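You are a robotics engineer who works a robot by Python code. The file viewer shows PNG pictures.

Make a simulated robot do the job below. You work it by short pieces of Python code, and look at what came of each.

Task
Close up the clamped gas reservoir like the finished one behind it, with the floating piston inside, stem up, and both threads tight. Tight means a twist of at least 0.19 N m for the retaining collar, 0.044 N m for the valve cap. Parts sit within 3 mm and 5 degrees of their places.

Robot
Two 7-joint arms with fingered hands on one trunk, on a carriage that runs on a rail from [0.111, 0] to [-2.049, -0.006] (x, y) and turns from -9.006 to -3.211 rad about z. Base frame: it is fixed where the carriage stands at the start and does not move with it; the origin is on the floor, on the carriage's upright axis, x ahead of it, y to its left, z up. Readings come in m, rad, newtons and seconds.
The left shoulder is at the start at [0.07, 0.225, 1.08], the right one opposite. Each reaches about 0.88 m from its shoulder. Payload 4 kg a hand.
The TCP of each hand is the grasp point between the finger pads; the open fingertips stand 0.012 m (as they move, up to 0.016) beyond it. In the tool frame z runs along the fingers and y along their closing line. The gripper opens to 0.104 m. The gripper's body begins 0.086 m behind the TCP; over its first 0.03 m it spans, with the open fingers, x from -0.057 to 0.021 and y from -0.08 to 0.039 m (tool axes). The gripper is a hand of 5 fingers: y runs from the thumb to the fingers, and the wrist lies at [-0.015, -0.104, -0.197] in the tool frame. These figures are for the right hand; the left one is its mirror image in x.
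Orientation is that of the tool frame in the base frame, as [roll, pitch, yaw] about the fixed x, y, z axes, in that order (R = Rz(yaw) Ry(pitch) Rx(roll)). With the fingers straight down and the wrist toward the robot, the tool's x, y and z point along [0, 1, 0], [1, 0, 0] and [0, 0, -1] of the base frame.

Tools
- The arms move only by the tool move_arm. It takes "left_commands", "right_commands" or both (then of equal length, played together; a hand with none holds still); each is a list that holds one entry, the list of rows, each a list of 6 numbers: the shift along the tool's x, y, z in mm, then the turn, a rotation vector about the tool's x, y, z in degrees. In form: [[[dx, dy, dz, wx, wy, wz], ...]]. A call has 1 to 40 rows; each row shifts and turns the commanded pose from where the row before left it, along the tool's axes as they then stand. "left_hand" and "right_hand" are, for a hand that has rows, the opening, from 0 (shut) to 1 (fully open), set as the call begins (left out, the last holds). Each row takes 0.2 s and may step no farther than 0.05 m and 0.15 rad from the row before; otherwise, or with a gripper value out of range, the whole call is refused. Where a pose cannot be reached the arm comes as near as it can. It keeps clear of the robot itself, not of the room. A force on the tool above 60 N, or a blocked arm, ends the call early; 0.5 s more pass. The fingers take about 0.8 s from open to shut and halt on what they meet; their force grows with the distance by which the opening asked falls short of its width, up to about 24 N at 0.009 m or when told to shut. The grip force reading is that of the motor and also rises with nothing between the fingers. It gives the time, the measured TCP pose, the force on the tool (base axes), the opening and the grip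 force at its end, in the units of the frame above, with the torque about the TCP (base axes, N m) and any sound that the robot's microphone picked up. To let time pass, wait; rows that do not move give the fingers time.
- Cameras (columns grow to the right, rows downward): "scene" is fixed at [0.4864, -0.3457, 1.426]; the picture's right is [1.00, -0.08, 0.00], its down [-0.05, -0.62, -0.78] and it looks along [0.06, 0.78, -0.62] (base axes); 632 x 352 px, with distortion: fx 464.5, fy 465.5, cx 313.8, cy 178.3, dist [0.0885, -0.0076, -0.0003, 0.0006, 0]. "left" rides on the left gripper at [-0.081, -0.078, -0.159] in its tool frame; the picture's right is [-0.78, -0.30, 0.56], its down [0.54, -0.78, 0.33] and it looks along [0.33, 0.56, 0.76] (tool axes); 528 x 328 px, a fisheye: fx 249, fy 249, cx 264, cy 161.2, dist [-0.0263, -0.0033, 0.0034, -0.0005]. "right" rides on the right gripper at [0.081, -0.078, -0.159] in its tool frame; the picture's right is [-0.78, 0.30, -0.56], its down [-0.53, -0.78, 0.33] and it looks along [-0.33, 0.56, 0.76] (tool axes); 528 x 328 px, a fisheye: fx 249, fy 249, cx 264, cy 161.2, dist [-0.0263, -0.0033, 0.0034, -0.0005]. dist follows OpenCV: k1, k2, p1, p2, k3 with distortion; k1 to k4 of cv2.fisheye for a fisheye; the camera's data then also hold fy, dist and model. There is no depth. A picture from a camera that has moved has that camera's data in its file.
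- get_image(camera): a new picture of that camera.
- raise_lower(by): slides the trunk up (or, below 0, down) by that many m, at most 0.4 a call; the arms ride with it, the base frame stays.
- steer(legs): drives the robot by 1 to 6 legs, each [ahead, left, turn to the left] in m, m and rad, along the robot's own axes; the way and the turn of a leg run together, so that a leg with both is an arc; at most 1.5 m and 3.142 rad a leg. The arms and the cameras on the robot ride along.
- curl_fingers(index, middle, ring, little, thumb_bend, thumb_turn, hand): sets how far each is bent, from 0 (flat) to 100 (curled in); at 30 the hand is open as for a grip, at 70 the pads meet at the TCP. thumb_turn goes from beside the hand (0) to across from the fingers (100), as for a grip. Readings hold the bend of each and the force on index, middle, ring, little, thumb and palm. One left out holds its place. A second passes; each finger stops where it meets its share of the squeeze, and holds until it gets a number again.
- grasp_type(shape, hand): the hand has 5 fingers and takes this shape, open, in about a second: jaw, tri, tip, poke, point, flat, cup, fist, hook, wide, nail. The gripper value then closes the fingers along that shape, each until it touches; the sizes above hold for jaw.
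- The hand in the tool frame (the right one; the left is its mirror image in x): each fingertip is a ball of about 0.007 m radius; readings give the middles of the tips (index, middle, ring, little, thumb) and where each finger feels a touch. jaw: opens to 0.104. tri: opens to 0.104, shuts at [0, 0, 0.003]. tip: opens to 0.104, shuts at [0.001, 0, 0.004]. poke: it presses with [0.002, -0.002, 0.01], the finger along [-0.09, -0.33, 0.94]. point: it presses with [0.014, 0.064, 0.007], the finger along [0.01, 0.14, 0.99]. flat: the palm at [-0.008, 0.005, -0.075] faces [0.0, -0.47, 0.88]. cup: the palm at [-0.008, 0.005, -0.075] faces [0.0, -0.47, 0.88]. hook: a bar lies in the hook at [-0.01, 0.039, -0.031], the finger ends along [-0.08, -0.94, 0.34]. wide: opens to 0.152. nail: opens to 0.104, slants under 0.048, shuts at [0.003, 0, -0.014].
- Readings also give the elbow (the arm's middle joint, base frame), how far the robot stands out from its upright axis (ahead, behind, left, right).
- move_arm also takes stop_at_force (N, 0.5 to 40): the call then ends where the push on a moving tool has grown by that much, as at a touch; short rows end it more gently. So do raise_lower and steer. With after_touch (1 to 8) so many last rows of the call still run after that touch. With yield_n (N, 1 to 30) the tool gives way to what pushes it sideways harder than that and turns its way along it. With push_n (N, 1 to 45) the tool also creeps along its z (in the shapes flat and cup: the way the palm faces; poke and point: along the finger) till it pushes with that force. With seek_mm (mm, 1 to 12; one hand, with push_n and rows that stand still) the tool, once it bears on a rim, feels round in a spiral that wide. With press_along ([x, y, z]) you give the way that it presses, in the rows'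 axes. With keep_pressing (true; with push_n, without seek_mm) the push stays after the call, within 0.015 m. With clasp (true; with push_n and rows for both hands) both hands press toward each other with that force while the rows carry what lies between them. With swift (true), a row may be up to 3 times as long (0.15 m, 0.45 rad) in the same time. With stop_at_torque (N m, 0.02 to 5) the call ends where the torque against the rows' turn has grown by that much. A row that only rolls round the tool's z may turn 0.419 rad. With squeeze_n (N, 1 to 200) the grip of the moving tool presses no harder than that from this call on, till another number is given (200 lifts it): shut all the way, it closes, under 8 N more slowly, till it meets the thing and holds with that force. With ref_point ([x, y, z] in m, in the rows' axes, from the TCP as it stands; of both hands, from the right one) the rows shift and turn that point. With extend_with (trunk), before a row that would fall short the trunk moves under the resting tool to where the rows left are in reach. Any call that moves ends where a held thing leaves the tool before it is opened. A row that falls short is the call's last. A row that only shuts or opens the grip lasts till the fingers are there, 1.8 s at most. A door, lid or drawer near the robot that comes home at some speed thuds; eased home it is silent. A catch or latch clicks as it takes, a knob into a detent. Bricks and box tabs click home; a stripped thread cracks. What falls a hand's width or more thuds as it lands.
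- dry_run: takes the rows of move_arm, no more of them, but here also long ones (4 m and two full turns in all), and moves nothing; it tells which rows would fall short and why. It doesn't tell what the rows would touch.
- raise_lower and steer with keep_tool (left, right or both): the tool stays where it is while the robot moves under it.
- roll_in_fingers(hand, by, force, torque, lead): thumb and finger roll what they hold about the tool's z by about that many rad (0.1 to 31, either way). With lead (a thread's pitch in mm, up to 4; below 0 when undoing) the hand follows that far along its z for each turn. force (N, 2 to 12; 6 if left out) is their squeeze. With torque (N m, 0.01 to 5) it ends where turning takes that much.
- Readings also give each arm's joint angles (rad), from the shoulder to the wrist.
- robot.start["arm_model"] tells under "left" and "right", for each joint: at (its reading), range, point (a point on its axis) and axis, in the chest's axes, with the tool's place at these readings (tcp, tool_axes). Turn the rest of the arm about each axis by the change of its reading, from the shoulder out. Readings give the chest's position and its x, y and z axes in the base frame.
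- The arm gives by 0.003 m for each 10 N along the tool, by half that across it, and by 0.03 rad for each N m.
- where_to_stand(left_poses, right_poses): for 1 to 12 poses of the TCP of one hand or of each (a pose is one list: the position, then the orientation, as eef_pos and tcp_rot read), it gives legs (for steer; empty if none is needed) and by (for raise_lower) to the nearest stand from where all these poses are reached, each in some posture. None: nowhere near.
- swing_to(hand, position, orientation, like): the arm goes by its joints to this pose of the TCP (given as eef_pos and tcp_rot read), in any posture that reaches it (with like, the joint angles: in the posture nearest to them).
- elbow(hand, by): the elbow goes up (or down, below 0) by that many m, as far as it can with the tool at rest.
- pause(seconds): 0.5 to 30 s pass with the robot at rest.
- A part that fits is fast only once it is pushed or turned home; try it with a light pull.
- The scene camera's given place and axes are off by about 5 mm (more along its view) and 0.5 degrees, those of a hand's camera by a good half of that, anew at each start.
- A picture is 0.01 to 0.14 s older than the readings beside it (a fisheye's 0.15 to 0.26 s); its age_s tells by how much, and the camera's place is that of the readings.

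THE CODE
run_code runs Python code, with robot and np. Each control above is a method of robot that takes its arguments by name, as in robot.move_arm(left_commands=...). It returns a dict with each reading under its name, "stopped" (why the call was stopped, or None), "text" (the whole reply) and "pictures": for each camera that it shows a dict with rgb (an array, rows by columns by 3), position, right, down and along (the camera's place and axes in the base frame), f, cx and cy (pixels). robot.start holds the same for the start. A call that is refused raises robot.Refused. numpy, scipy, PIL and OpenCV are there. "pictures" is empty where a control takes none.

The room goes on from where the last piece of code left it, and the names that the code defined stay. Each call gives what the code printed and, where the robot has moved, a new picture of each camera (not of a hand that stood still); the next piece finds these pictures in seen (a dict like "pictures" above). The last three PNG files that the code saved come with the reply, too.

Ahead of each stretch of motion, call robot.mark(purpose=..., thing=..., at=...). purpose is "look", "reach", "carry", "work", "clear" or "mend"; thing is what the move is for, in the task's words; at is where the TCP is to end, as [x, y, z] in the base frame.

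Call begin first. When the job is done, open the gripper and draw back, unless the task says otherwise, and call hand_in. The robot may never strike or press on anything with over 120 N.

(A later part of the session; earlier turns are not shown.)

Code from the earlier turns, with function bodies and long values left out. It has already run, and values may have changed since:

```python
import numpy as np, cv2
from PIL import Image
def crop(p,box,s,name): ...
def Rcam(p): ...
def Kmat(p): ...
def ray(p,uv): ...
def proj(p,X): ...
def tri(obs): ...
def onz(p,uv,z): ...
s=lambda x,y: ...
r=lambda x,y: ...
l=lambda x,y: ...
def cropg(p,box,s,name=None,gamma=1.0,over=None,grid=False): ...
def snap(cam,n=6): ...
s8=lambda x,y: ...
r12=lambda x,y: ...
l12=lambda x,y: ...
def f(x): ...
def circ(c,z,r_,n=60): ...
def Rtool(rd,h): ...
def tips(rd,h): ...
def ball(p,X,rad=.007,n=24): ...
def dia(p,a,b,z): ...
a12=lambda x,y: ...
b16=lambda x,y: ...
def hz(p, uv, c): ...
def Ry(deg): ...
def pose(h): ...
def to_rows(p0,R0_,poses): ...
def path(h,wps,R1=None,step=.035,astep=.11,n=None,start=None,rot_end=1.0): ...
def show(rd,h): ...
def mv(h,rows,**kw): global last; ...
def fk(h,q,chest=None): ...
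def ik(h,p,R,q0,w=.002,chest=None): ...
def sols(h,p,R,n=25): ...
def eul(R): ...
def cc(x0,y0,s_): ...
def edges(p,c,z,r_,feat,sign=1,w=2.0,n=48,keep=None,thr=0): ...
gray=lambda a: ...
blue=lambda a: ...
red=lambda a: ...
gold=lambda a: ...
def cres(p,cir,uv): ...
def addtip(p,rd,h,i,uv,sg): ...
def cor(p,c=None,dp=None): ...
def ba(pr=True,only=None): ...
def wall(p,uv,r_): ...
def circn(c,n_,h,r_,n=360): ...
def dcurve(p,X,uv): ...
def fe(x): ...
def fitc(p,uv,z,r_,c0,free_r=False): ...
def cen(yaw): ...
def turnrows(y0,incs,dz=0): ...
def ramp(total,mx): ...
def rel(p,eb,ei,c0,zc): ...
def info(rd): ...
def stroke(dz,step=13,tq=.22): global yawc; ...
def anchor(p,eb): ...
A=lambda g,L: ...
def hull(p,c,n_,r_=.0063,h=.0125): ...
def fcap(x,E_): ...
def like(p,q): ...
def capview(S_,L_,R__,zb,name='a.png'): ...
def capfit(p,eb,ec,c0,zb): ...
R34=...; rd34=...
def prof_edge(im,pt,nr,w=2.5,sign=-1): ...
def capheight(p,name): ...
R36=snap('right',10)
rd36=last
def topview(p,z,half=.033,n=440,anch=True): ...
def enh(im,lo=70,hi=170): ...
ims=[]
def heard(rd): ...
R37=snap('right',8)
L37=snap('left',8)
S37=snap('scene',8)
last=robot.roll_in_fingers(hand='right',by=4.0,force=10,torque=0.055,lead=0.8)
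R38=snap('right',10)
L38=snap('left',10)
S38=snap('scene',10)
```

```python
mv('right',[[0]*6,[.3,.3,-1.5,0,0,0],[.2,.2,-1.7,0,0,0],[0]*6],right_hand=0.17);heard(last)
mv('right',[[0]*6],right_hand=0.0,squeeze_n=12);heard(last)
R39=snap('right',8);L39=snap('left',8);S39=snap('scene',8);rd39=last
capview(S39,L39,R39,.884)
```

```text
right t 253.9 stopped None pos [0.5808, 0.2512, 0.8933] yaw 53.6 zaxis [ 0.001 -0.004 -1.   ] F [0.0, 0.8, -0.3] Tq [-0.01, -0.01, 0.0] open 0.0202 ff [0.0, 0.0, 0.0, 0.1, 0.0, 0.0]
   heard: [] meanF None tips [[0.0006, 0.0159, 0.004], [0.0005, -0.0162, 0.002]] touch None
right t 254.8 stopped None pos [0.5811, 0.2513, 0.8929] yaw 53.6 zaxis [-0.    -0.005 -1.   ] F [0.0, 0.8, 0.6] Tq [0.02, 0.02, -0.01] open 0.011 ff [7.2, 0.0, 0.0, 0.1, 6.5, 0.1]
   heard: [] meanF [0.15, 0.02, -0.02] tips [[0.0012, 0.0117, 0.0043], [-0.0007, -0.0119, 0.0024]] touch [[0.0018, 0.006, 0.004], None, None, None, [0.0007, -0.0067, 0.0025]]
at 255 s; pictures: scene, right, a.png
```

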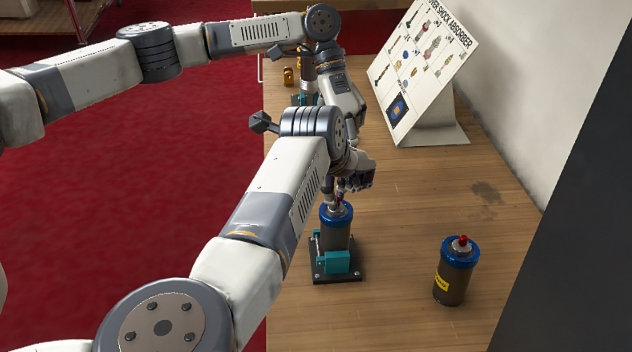

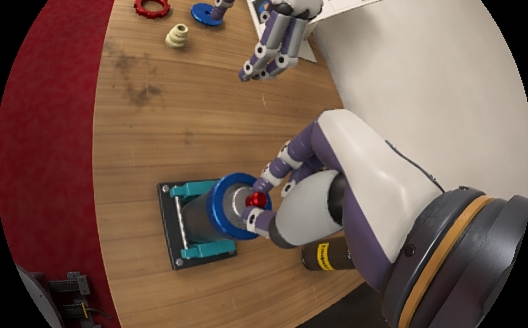

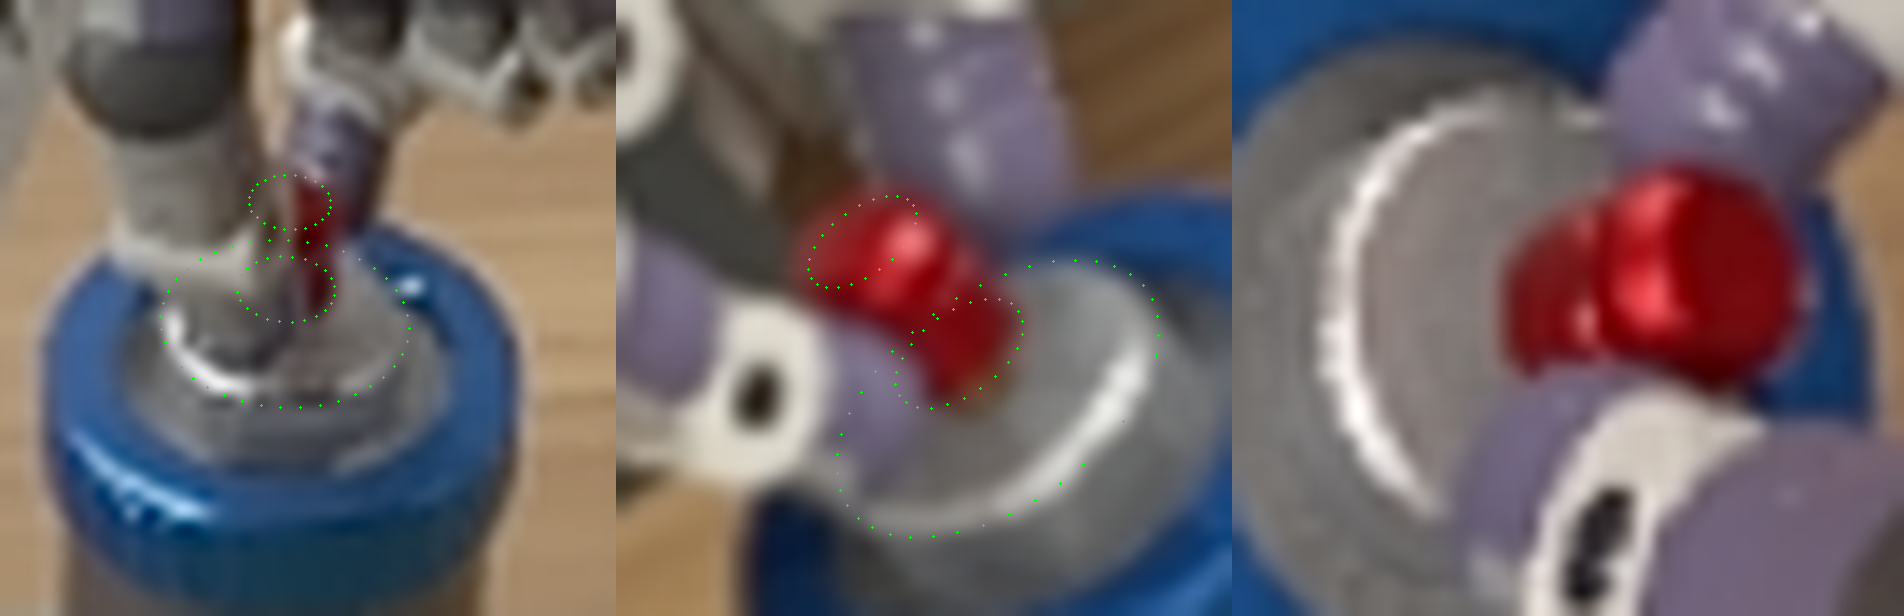

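```python
mv('right',[[0]*6]*2+[[0,0,0,0,0,2.0]]*19,push_n=3,stop_at_torque=0.06,ref_point=[.0008,-.0003,0]);heard(last)
rd40=last
tz=[]
for i in range(6):
    last=robot.pause(seconds=.5);tz.append(last['right_wrist_torque'][2])
print('Tz',tz,np.mean(tz));show(last,'right');heard(last)
R40=snap('right',8);L40=snap('left',8);S40=snap('scene',8)
capview(S40,L40,R40,.884)
```

```text
right t 258.8 stopped stopped in row 13 (right hand): the torque grew by the amount asked; the commanded pose is now the measured one pos [0.579, 0.2519, 0.892] yaw 33.9 zaxis [ 0.001 -0.    -1.   ] F [1.2, 0.8, 0.9] Tq [0.03, -0.05, 0.02] open 0.0082 ff [12.3, 0.1, 0.0, 0.1, 9.5, 0.0]
   heard: [] meanF None tips [[0.0008, 0.0096, 0.0029], [0.0006, -0.0125, 0.0029]] touch [[-0.0005, 0.0059, 0.0041], None, None, None, [-0.0002, -0.0073, 0.0025]]
Tz [0.08, 0.06, 0.05, 0.0, 0.04, 0.03] 0.043333333333333335
right t 261.8 stopped None pos [0.5791, 0.2516, 0.8919] yaw 33.9 zaxis [ 0.003 -0.003 -1.   ] F [1.2, 2.5, 0.5] Tq [0.04, -0.01, 0.03] open 0.0097 ff [7.7, 0.0, 0.0, 0.0, 5.2, 0.0]
   heard: [] meanF [0.77, 1.84, 1.12] tips [[0.001, 0.0101, 0.0038], [0.0001, -0.013, 0.0023]] touch [[0.0002, 0.0059, 0.0041], None, None, None, [0.0009, -0.0064, 0.0018]]
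at 262 s; pictures: scene, right, a.png
```

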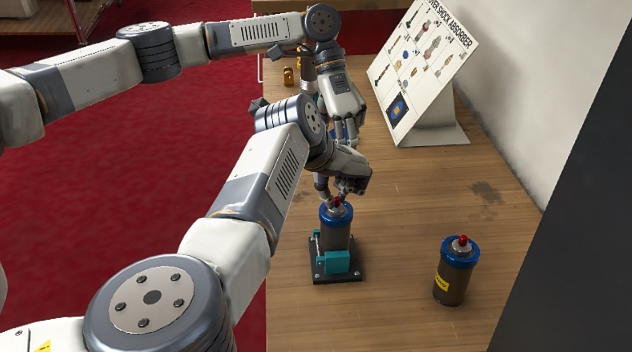

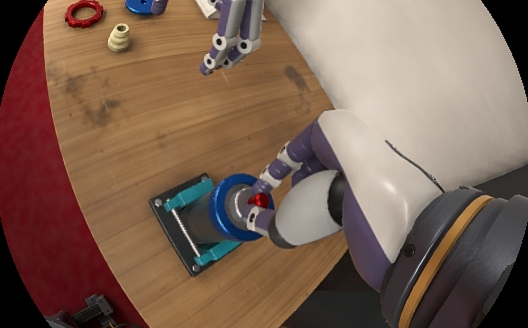

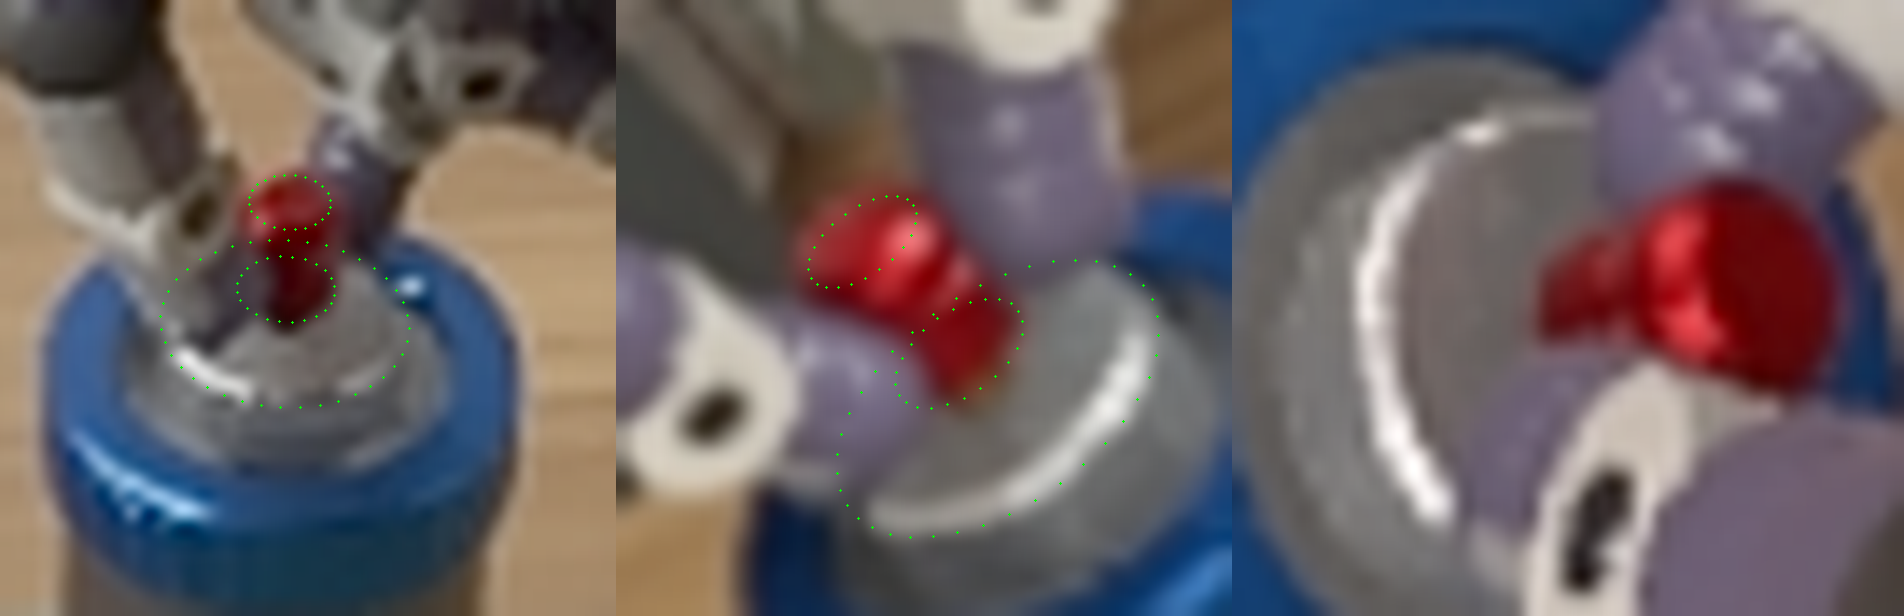

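```python
mv('right',[[0]*6]*3+[[0,0,0,0,0,1.4]]*14,right_hand=0.0,squeeze_n=13,push_n=3,stop_at_torque=0.04,ref_point=[0,-.001,0]);heard(last)
rd41=last
tz=[last['right_wrist_torque'][2]];ffs=[]
for i in range(6):
    last=robot.pause(seconds=.5);tz.append(last['right_wrist_torque'][2]);ffs.append(last['right_finger forces'][0])
    if 'heard' in last['text']: heard(last)
print('Tz',tz,np.mean(tz),ffs);show(last,'right');heard(last)
R41=snap('right',8);L41=snap('left',8);S41=snap('scene',8)
capview(S41,L41,R41,.884)
```

```text
right t 266.1 stopped None pos [0.5791, 0.256, 0.8898] yaw 14.9 zaxis [ 0.005  0.003 -1.   ] F [0.5, 9.9, 2.5] Tq [0.01, -0.05, 0.01] open 0.009 ff [13.3, 0.0, 0.0, 0.1, 8.5, 0.0]
   heard: ['heard: pop'] meanF None tips [[0.0014, 0.0085, 0.0032], [0.0023, -0.0085, 0.0018]] touch [[-0.0014, 0.005, 0.0036], None, None, None, [-0.0015, -0.0054, 0.0024]]
Tz [0.01, -0.01, 0.03, -0.01, -0.02, 0.04, 0.03] 0.009999999999999998 [13.2, 13.6, 11.9, 12.9, 11.5, 17.3]
right t 269.2 stopped None pos [0.5762, 0.2579, 0.8877] yaw 14.9 zaxis [ 0.001  0.003 -1.   ] F [-6.1, 12.6, 1.2] Tq [0.02, 0.05, 0.03] open 0.0022 ff [17.3, 0.0, 0.0, 0.0, 9.1, 0.0]
   heard: [] meanF [-5.28, 10.93, 1.34] tips [[0.0029, -0.0008, 0.0013], [0.0004, -0.0088, 0.0018]] touch [[-0.0016, 0.0012, 0.0041], None, None, None, [-0.0026, -0.0082, 0.0065]]
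at 269 s; pictures: scene, right, a.png
```

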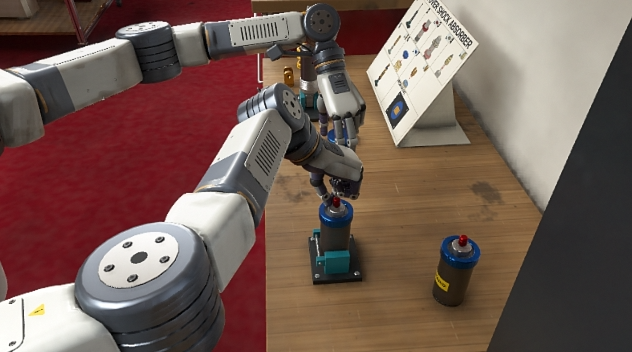

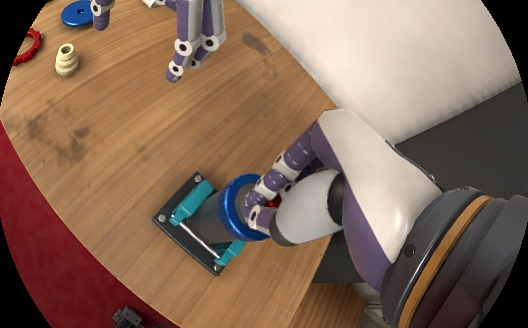

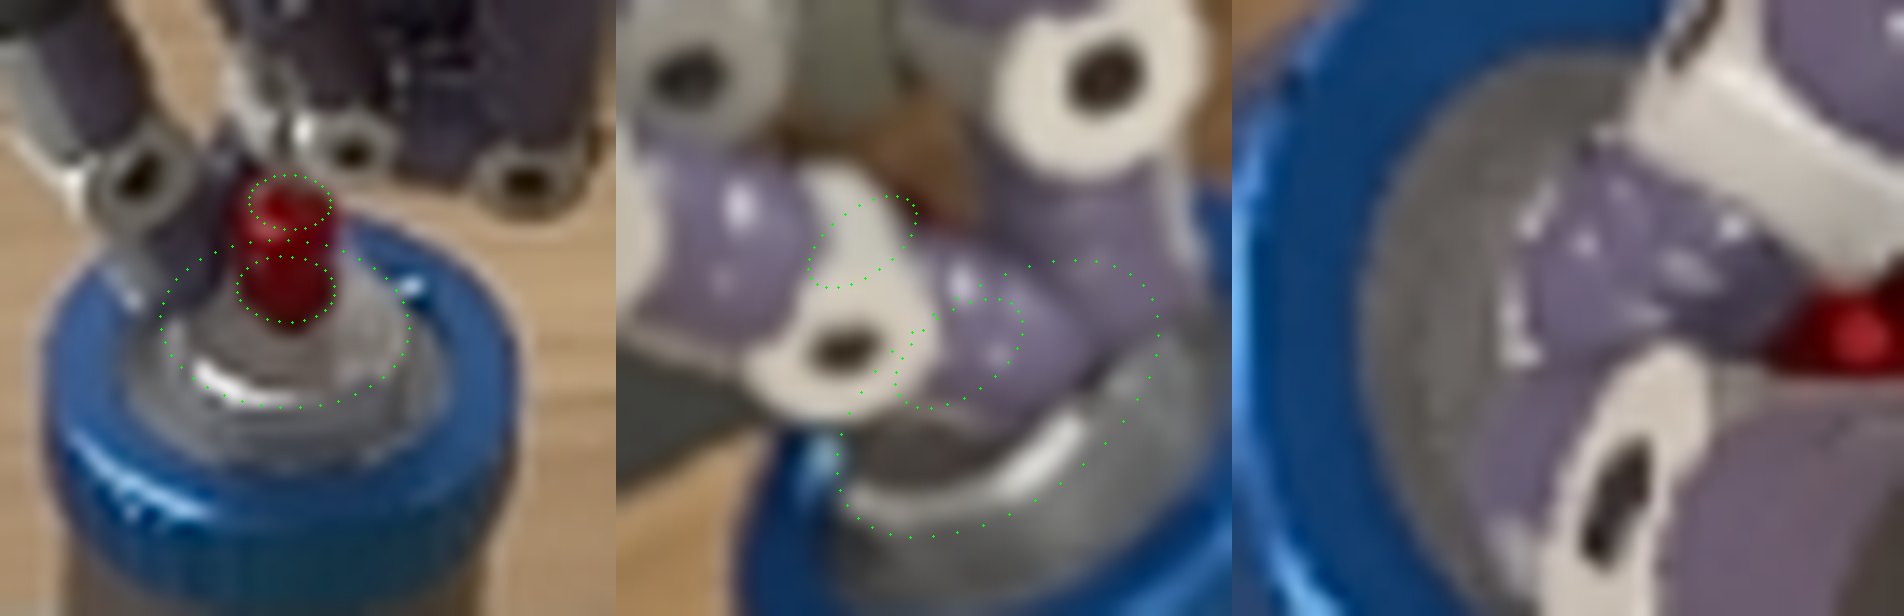

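```python
robot.mark(purpose='mend',thing='valve cap',at=[0.580,0.251,0.893])
mv('right',[[0]*6]*3,right_hand=0.22);heard(last)
R42=snap('right',8);L42=snap('left',8);S42=snap('scene',8);rd42=last
capview(S42,L42,R42,.884)
for nm in ('R42','L42','S42'): capheight(globals()[nm],nm)
```

```text
right t 271.6 stopped None pos [0.5758, 0.2579, 0.8878] yaw 14.9 zaxis [ 0.001  0.003 -1.   ] F [0.2, -0.1, -0.5] Tq [0.01, 0.02, 0.0] open 0.0245 ff [0.1, 0.0, 0.0, 0.1, 0.0, 0.1]
   heard: [] meanF [-1.18, 0.62, -0.03] tips [[0.0001, 0.0189, 0.0045], [0.0002, -0.0189, 0.0026]] touch None
R42 top-hole 57.07 mm  bottom-hole 29.81 mm px/mm 0.79
L42 top-hole 45.24 mm  bottom-hole 23.55 mm px/mm 0.75
S42 top-hole 46.14 mm  bottom-hole 36.75 mm px/mm 0.44
at 272 s; pictures: scene, right, a.png
```

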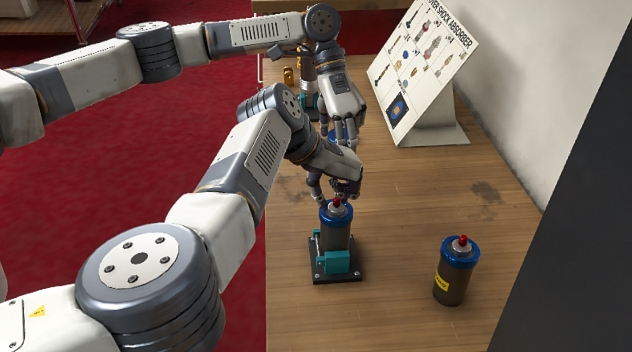

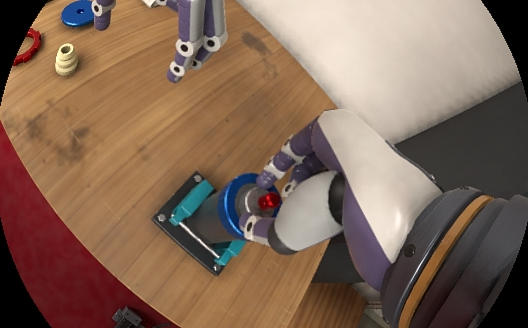

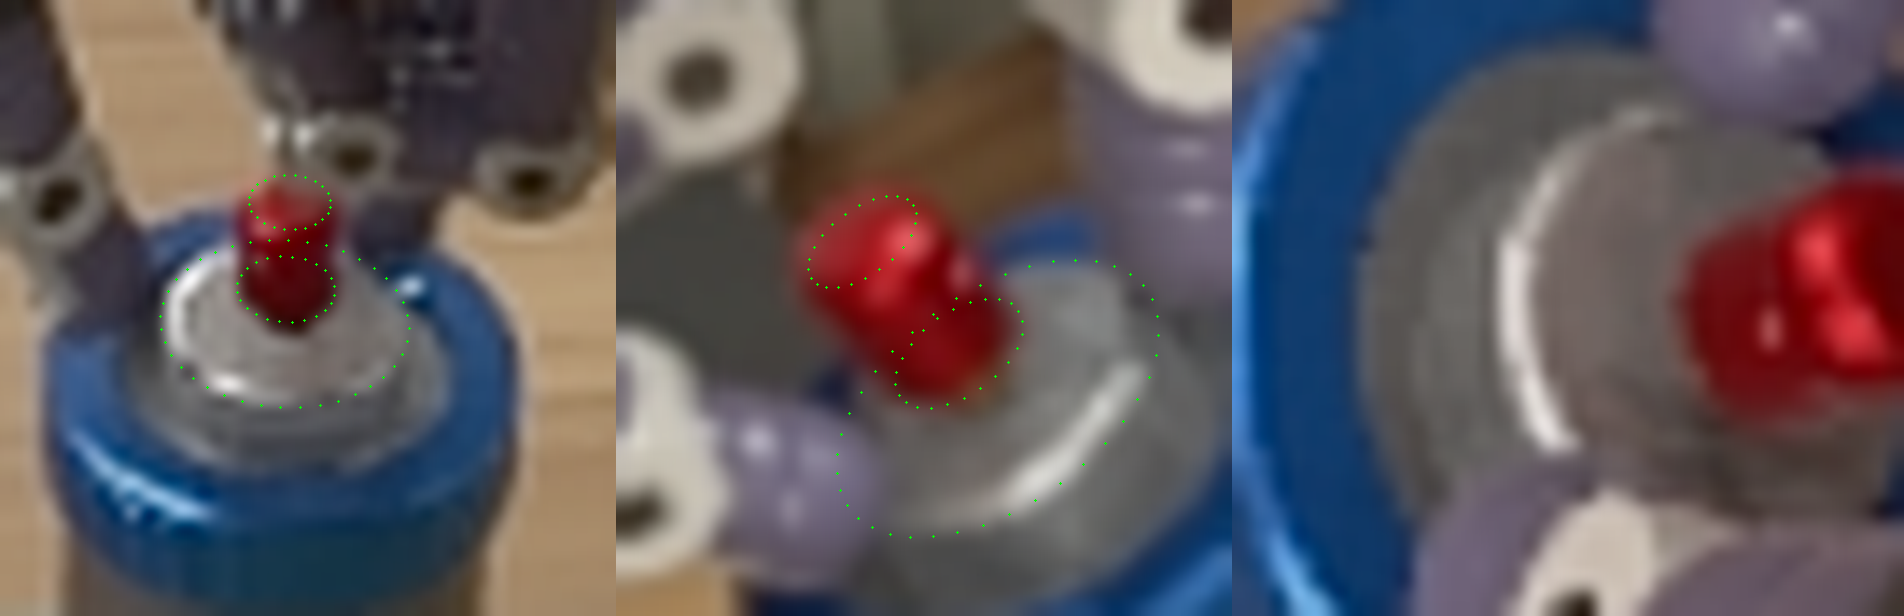

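```python
p0,R_=pose('right');pa=p0+[0.0005,-.001,.0055]
rows=to_rows(p0,R_,[(p0+[0,0,.003],R_),(pa,R_)])+path('right',[(0.5809,0.2511,0.8935)],Ry(53.5),astep=.13,start=(pa,R_))
txt=robot.dry_run(right_commands=[rows])['text'].split('\n')[0];print(txt)
if txt.startswith('every'):
    mv('right',rows+[[0]*6]*2);heard(last)
    R43=snap('right',10);L43=snap('left',8);S43=snap('scene',8);rd43=last
    capview(S43,L43,R43,.884)
def redc(p):
    a=p['rgb'][170:230,225:295].astype(float);w=np.clip(a[...,0]-a[...,1]-a[...,2]-5,0,30);ys,xs=np.mgrid[170:230,225:295]
    return np.array([(w*xs).sum(),(w*ys).sum()])/w.sum()
for k in ('34','35','36','43'): print(k,redc(globals()['R'+k]).round(2),globals()['rd'+k]['right_eef_pos'])
```

```text
every row is in reach
right t 273.9 stopped None pos [0.5857, 0.246, 0.8931] yaw 53.0 zaxis [-0.002 -0.011 -1.   ] F [0.1, -0.4, 0.1] Tq [-0.01, 0.0, 0.0] open 0.0244 ff [0.1, 0.0, 0.0, 0.1, 0.1, 0.0]
   heard: [] meanF [-0.16, 0.33, -0.3] tips [[0.0001, 0.0189, 0.0045], [0.0002, -0.0189, 0.0026]] touch None
34 [256.77 199.03] [0.5796, 0.2502, 0.8941]
35 [257.02 198.3 ] [0.5798, 0.2517, 0.8915]
36 [257.86 199.45] [0.5805, 0.2508, 0.8904]
43 [249.83 193.53] [0.5857, 0.246, 0.8931]
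at 274 s; pictures: scene, right, a.png
```

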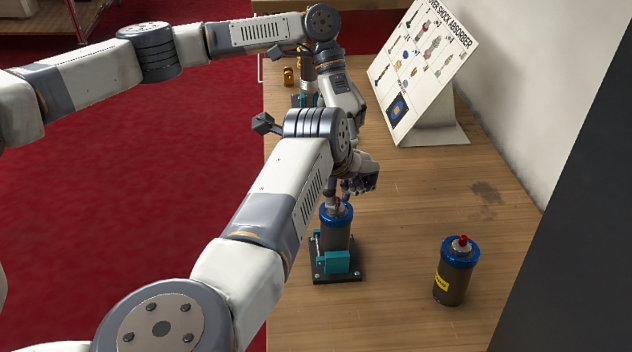

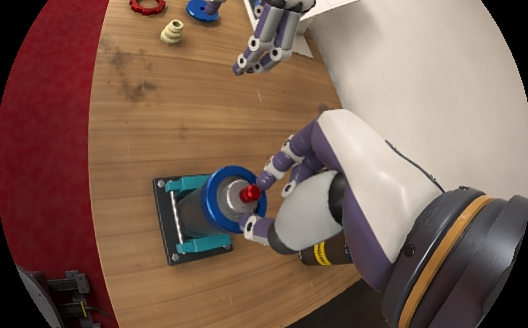

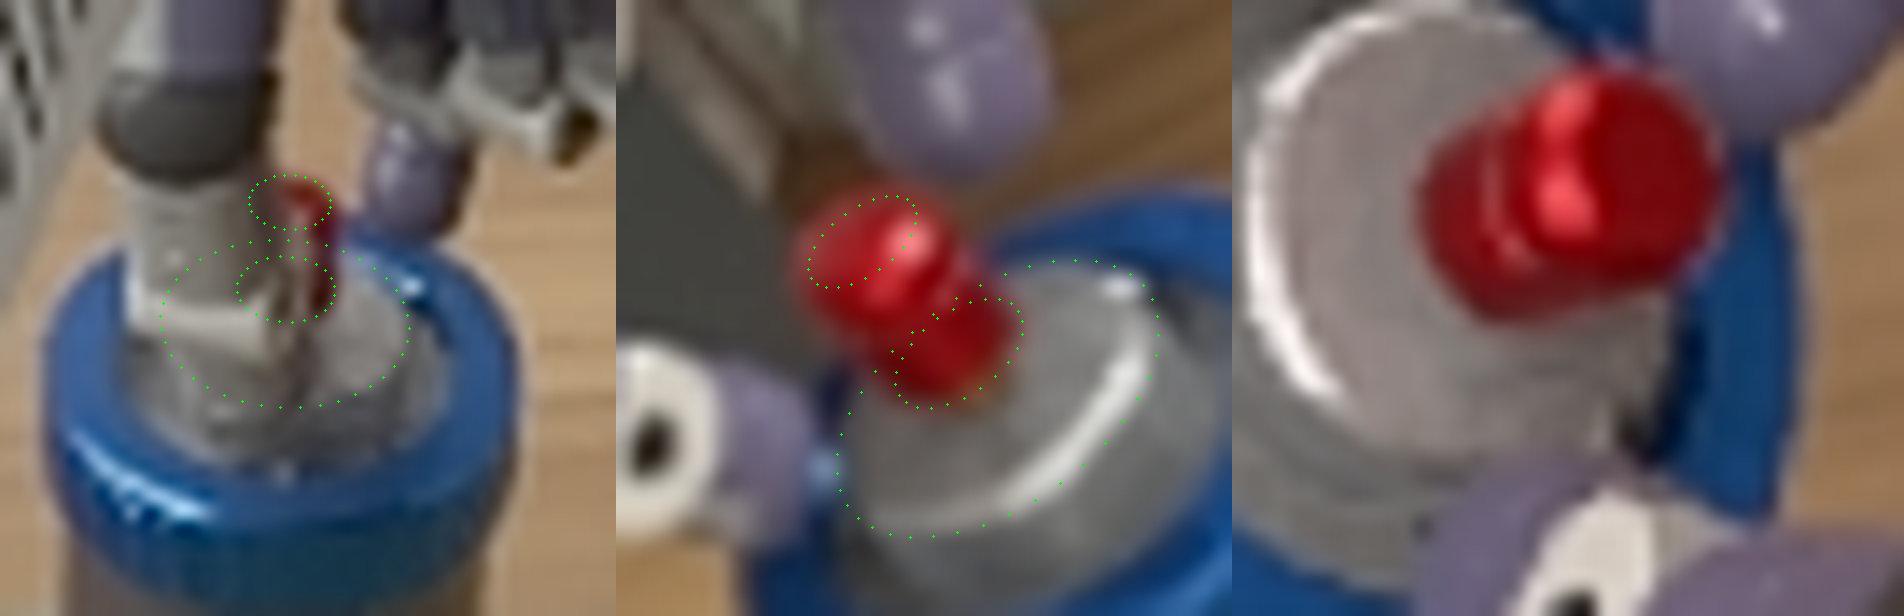

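```python
p0,R_=pose('right')
mv('right',path('right',[(0.5808,0.2511,0.8935)],n=3)+[[0]*6]*2);heard(last)
R44=snap('right',10);L44=snap('left',8);S44=snap('scene',8);rd44=last
capview(S44,L44,R44,.884)
def capxy(p,rd):  # cap axis in tool frame, referenced to the well-centred view 36 (0.4,-0.5 mm)
    dz=(rd36['right_eef_pos'][2]-rd['right_eef_pos'][2])*1e3
    d=(redc(p)-redc(R36))/1.28-np.array([.56,-.33])*dz
    return np.linalg.solve([[-.78,.30],[-.53,-.78]],d)+[.4,-.5]
print(capxy(R44,rd44),capxy(R43,rd43),capxy(R34,rd34))
```

```text
right t 275.0 stopped None pos [0.5806, 0.2498, 0.8931] yaw 53.0 zaxis [-0.   -0.01 -1.  ] F [0.5, -0.7, -0.6] Tq [0.03, 0.0, 0.0] open 0.0244 ff [0.0, 0.0, 0.0, 0.0, 0.0, 0.0]
   heard: [] meanF [0.06, -0.03, 0.12] tips [[0.0001, 0.0189, 0.0045], [0.0002, -0.0189, 0.0026]] touch None
[1.17560055 1.47469896] [7.40176213 1.82014871] [-0.23133818  1.91265673]
at 275 s; pictures: scene, right, a.png
```

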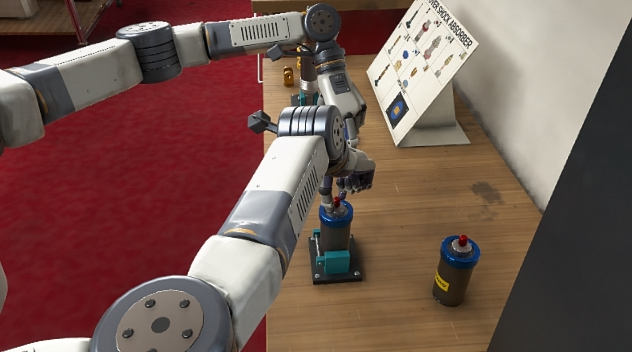

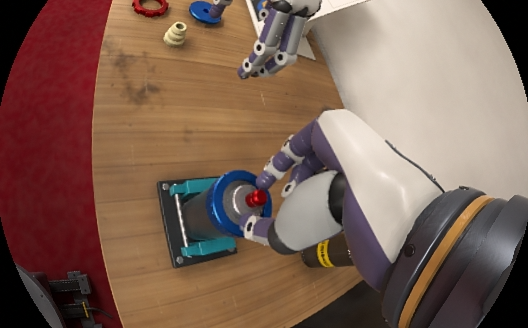

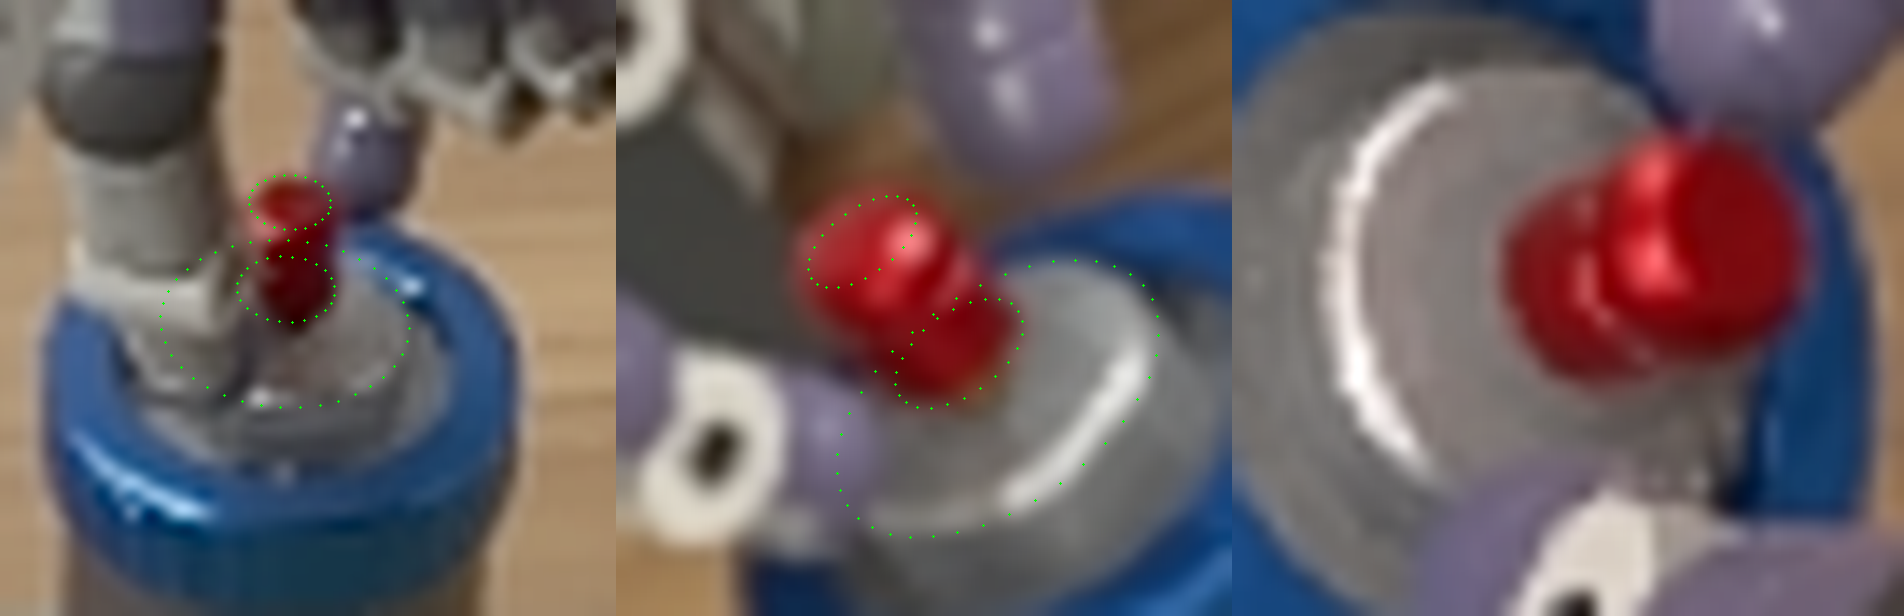

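```python
mv('right',[[0.2,1.3,0,0,0,0]]+[[0]*6]*3,right_hand=0.0,squeeze_n=11);heard(last)
mv('right',[[0]*6]*6,push_n=5);heard(last)
R45=snap('right',8);L45=snap('left',8);S45=snap('scene',8);rd45=last
capview(S45,L45,R45,.884)
```

```text
right t 276.3 stopped None pos [0.5814, 0.2503, 0.894] yaw 53.0 zaxis [-0.   -0.01 -1.  ] F [0.8, 1.0, 0.2] Tq [0.02, 0.03, -0.01] open 0.0097 ff [9.3, 0.0, 0.1, 0.0, 8.8, 0.0]
   heard: [] meanF [0.14, 0.32, 0.36] tips [[0.0025, 0.0106, 0.0042], [-0.0002, -0.0116, 0.0031]] touch [[0.0021, 0.0058, 0.0038], None, None, None, [0.001, -0.0072, 0.0031]]
right t 277.7 stopped None pos [0.581, 0.251, 0.8935] yaw 52.8 zaxis [ 0.002 -0.007 -1.   ] F [1.0, 0.6, 5.3] Tq [0.02, 0.0, -0.03] open 0.0091 ff [10.5, 0.0, 0.0, 0.1, 10.3, 0.0]
   heard: [] meanF [0.48, 0.4, 3.71] tips [[0.0007, 0.0089, 0.0047], [-0.0002, -0.0116, 0.0031]] touch [[0.0003, 0.0057, 0.0031], None, None, None, [0.0004, -0.0068, 0.0018]]
at 278 s; pictures: scene, right, a.png
```

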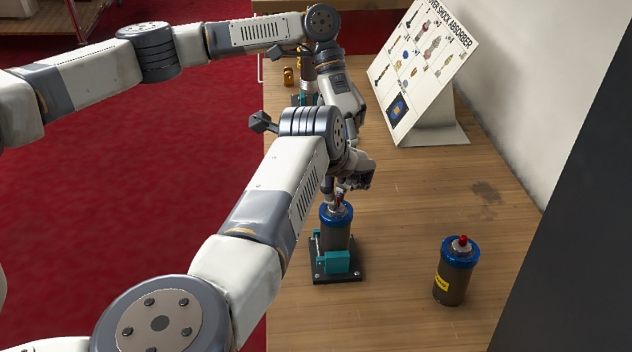

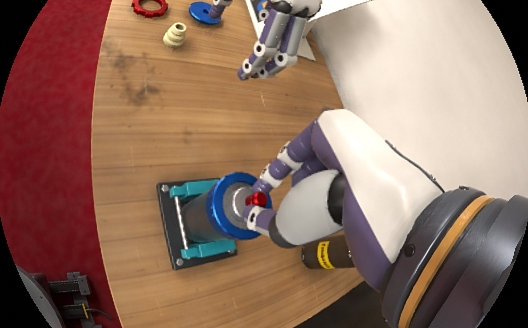

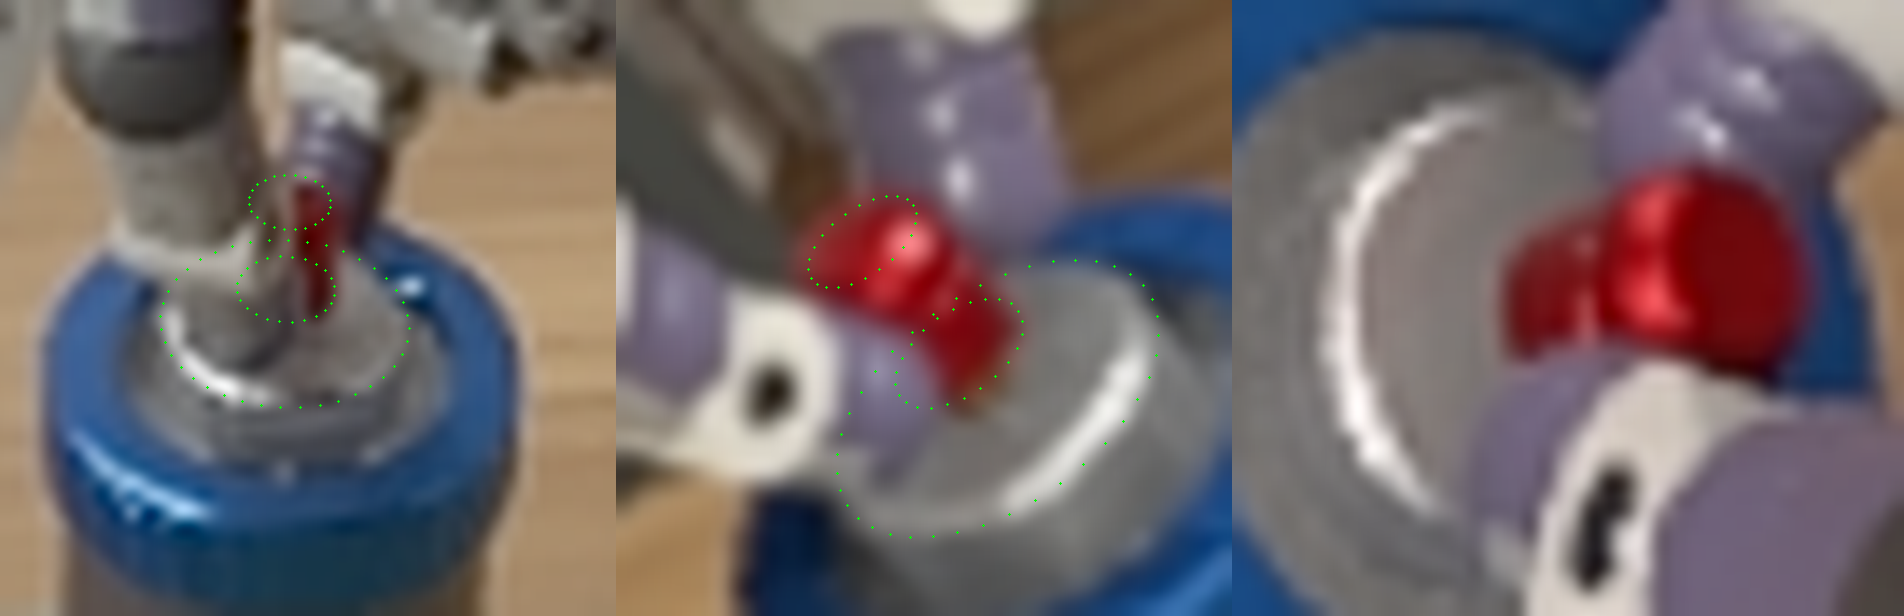

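```python
print(last['text'])
S=robot.get_image(camera='scene');L=robot.get_image(camera='left');Rr=robot.get_image(camera='right')
print(S.keys())
```

```text
clock: 277.7
left_eef_pos: [0.5991, 0.4296, 0.8867]
left_tcp_rot: [3.139, -0.001, 0.319]
left_ft_force: [0.4, 0.1, 0.7]
left_mean force: [-0.04, 0.31, 0.02]
left_wrist_torque: [0.01, -0.05, -0.01]
left_opening: 0.0788
left_grasp_force: 0.0
left_shape: tri
left_bend: [40.0, 40.0, 95.0, 96.0, 40.0, 99.0]
left_finger forces: [0.0, 0.0, 0.1, 0.1, 0.0, 0.0]
left_fingertips: [[-0.0091, 0.0458, 0.004], [0.0092, 0.0463, 0.0047], [0.025, -0.0067, -0.0557], [0.0354, -0.0081, -0.0618], [0.0003, -0.0466, 0.0035]]
left_joint angles: [1.415, 1.021, -1.269, 1.011, 2.032, -1.482, -1.281]
left_elbow: [0.2618, 0.5044, 1.0553]
right_eef_pos: [0.581, 0.251, 0.8935]
right_tcp_rot: [-3.137, 0.006, 2.493]
right_ft_force: [1.0, 0.6, 5.3]
right_mean force: [0.48, 0.4, 3.71]
right_wrist_torque: [0.02, 0.0, -0.03]
right_opening: 0.0091
right_grasp_force: 11.0
right_shape: tip
right_bend: [67.0, 100.0, 100.0, 100.0, 66.0, 100.0]
right_finger forces: [10.5, 0.0, 0.0, 0.1, 10.3, 0.0]
right_fingertips: [[0.0007, 0.0089, 0.0047], [-0.0081, -0.002, -0.0584], [-0.0249, -0.0059, -0.0652], [-0.0375, -0.0056, -0.07], [-0.0002, -0.0116, 0.0031]]
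right_touch: [[0.0003, 0.0057, 0.0031], -, -, -, [0.0004, -0.0068, 0.0018]]
right_joint angles: [1.58, -0.222, -1.543, 0.983, -1.782, 0.986, -2.803]
right_elbow: [0.3955, -0.1326, 1.0832]
right joints allow a turn about the tool's z of: [0.698, 0.0]
trunk travel left (down, up): [-0.574, 0.366]
robot x, y, heading: [-0.0021, -0.0008, 0.0]
stands out: [0.665, 2.269, 0.589, 0.291]
chest position: [0.001, 0.0009, 1.0782]
chest axes: [[1.0, 0.0, 0.0005], [0.0, 1.0, 0.0002], [-0.0005, -0.0002, 1.0]]
dict_keys(['stopped', 'text', 'taken', 'pictures'])
at 278 s; pictures: none, as the robot has not moved
```

```python
S=snap('scene');L=snap('left');Rr=snap('right')
capview(S,L,Rr,.884)
Image.fromarray(S['rgb']).resize((1264,704),Image.LANCZOS).save('b.png')
Image.fromarray(np.hstack([L['rgb'],Rr['rgb']])).resize((1584,492),Image.LANCZOS).save('c.png')
```

```text
at 278 s; pictures: a.png, b.png, c.png
```

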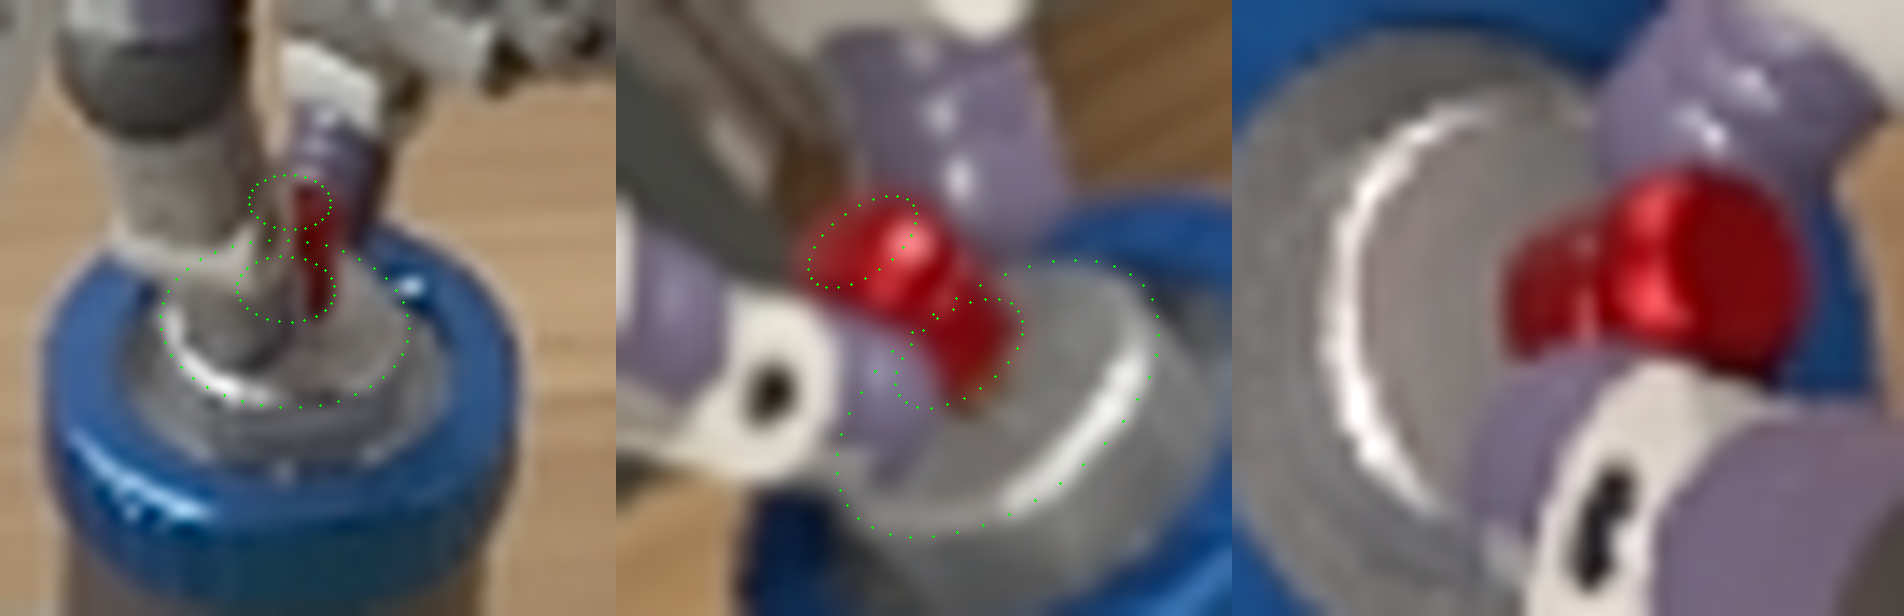

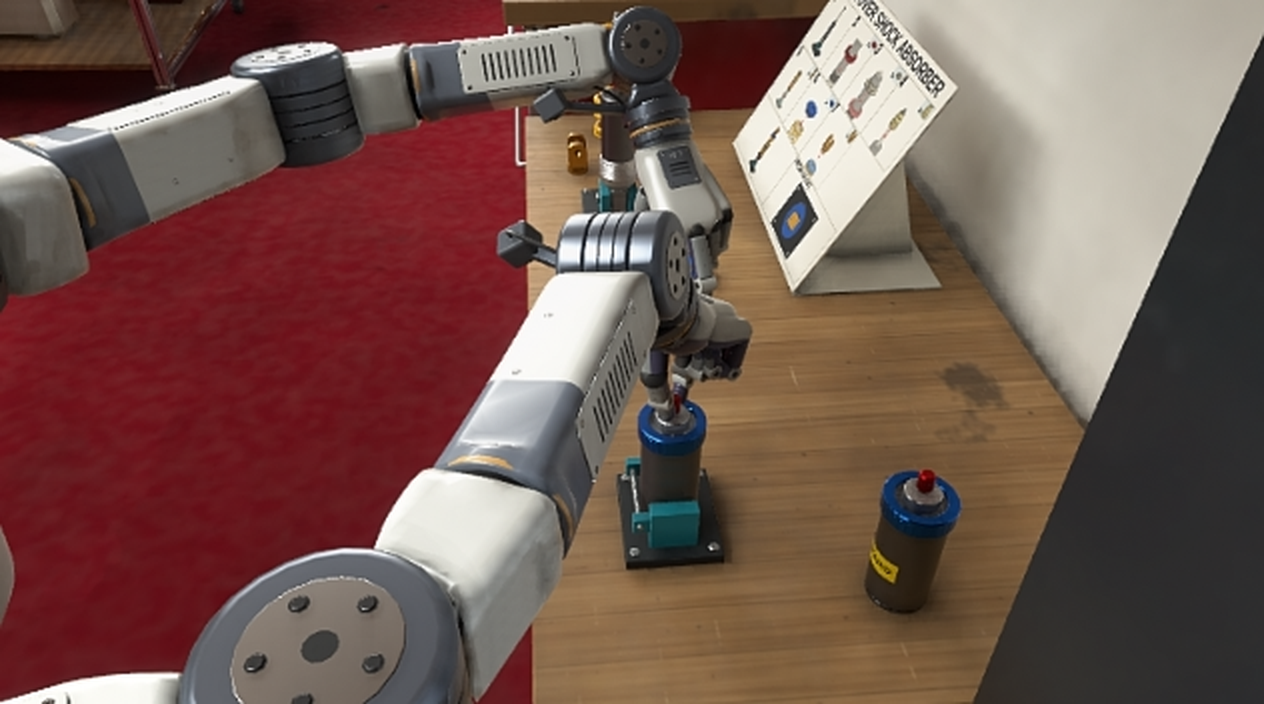

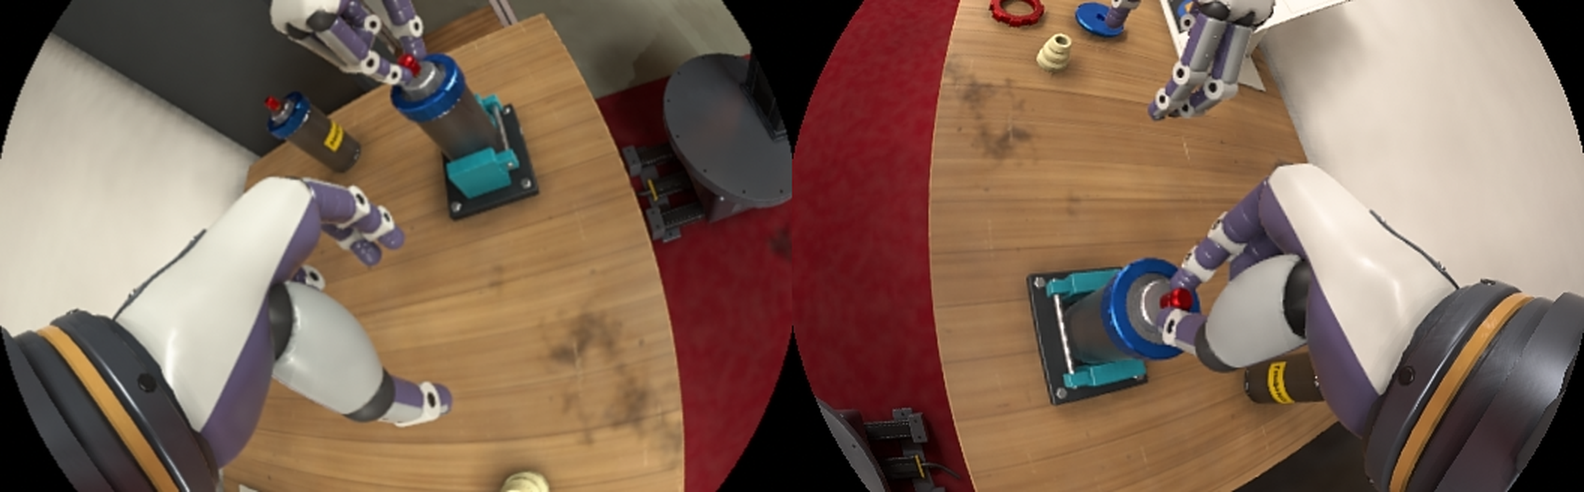

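```python
robot.mark(purpose='mend',thing='end cap',at=[0.581,0.251,0.892])
mv('right',[[0]*6]*7,push_n=8);heard(last)
```

```text
right t 279.5 stopped None pos [0.5819, 0.2501, 0.8902] yaw 52.7 zaxis [ 0.002 -0.007 -1.   ] F [1.6, 0.4, 6.1] Tq [0.02, -0.02, 0.0] open 0.0092 ff [11.2, 0.1, 0.1, 0.0, 9.9, 0.1]
   heard: [] meanF [0.72, -0.32, 6.35] tips [[0.0015, 0.0099, 0.0037], [0.0006, -0.0117, 0.0027]] touch [[0.0023, 0.0063, 0.0037], None, None, None, [0.0016, -0.0072, 0.002]]
at 279 s; pictures: scene
```

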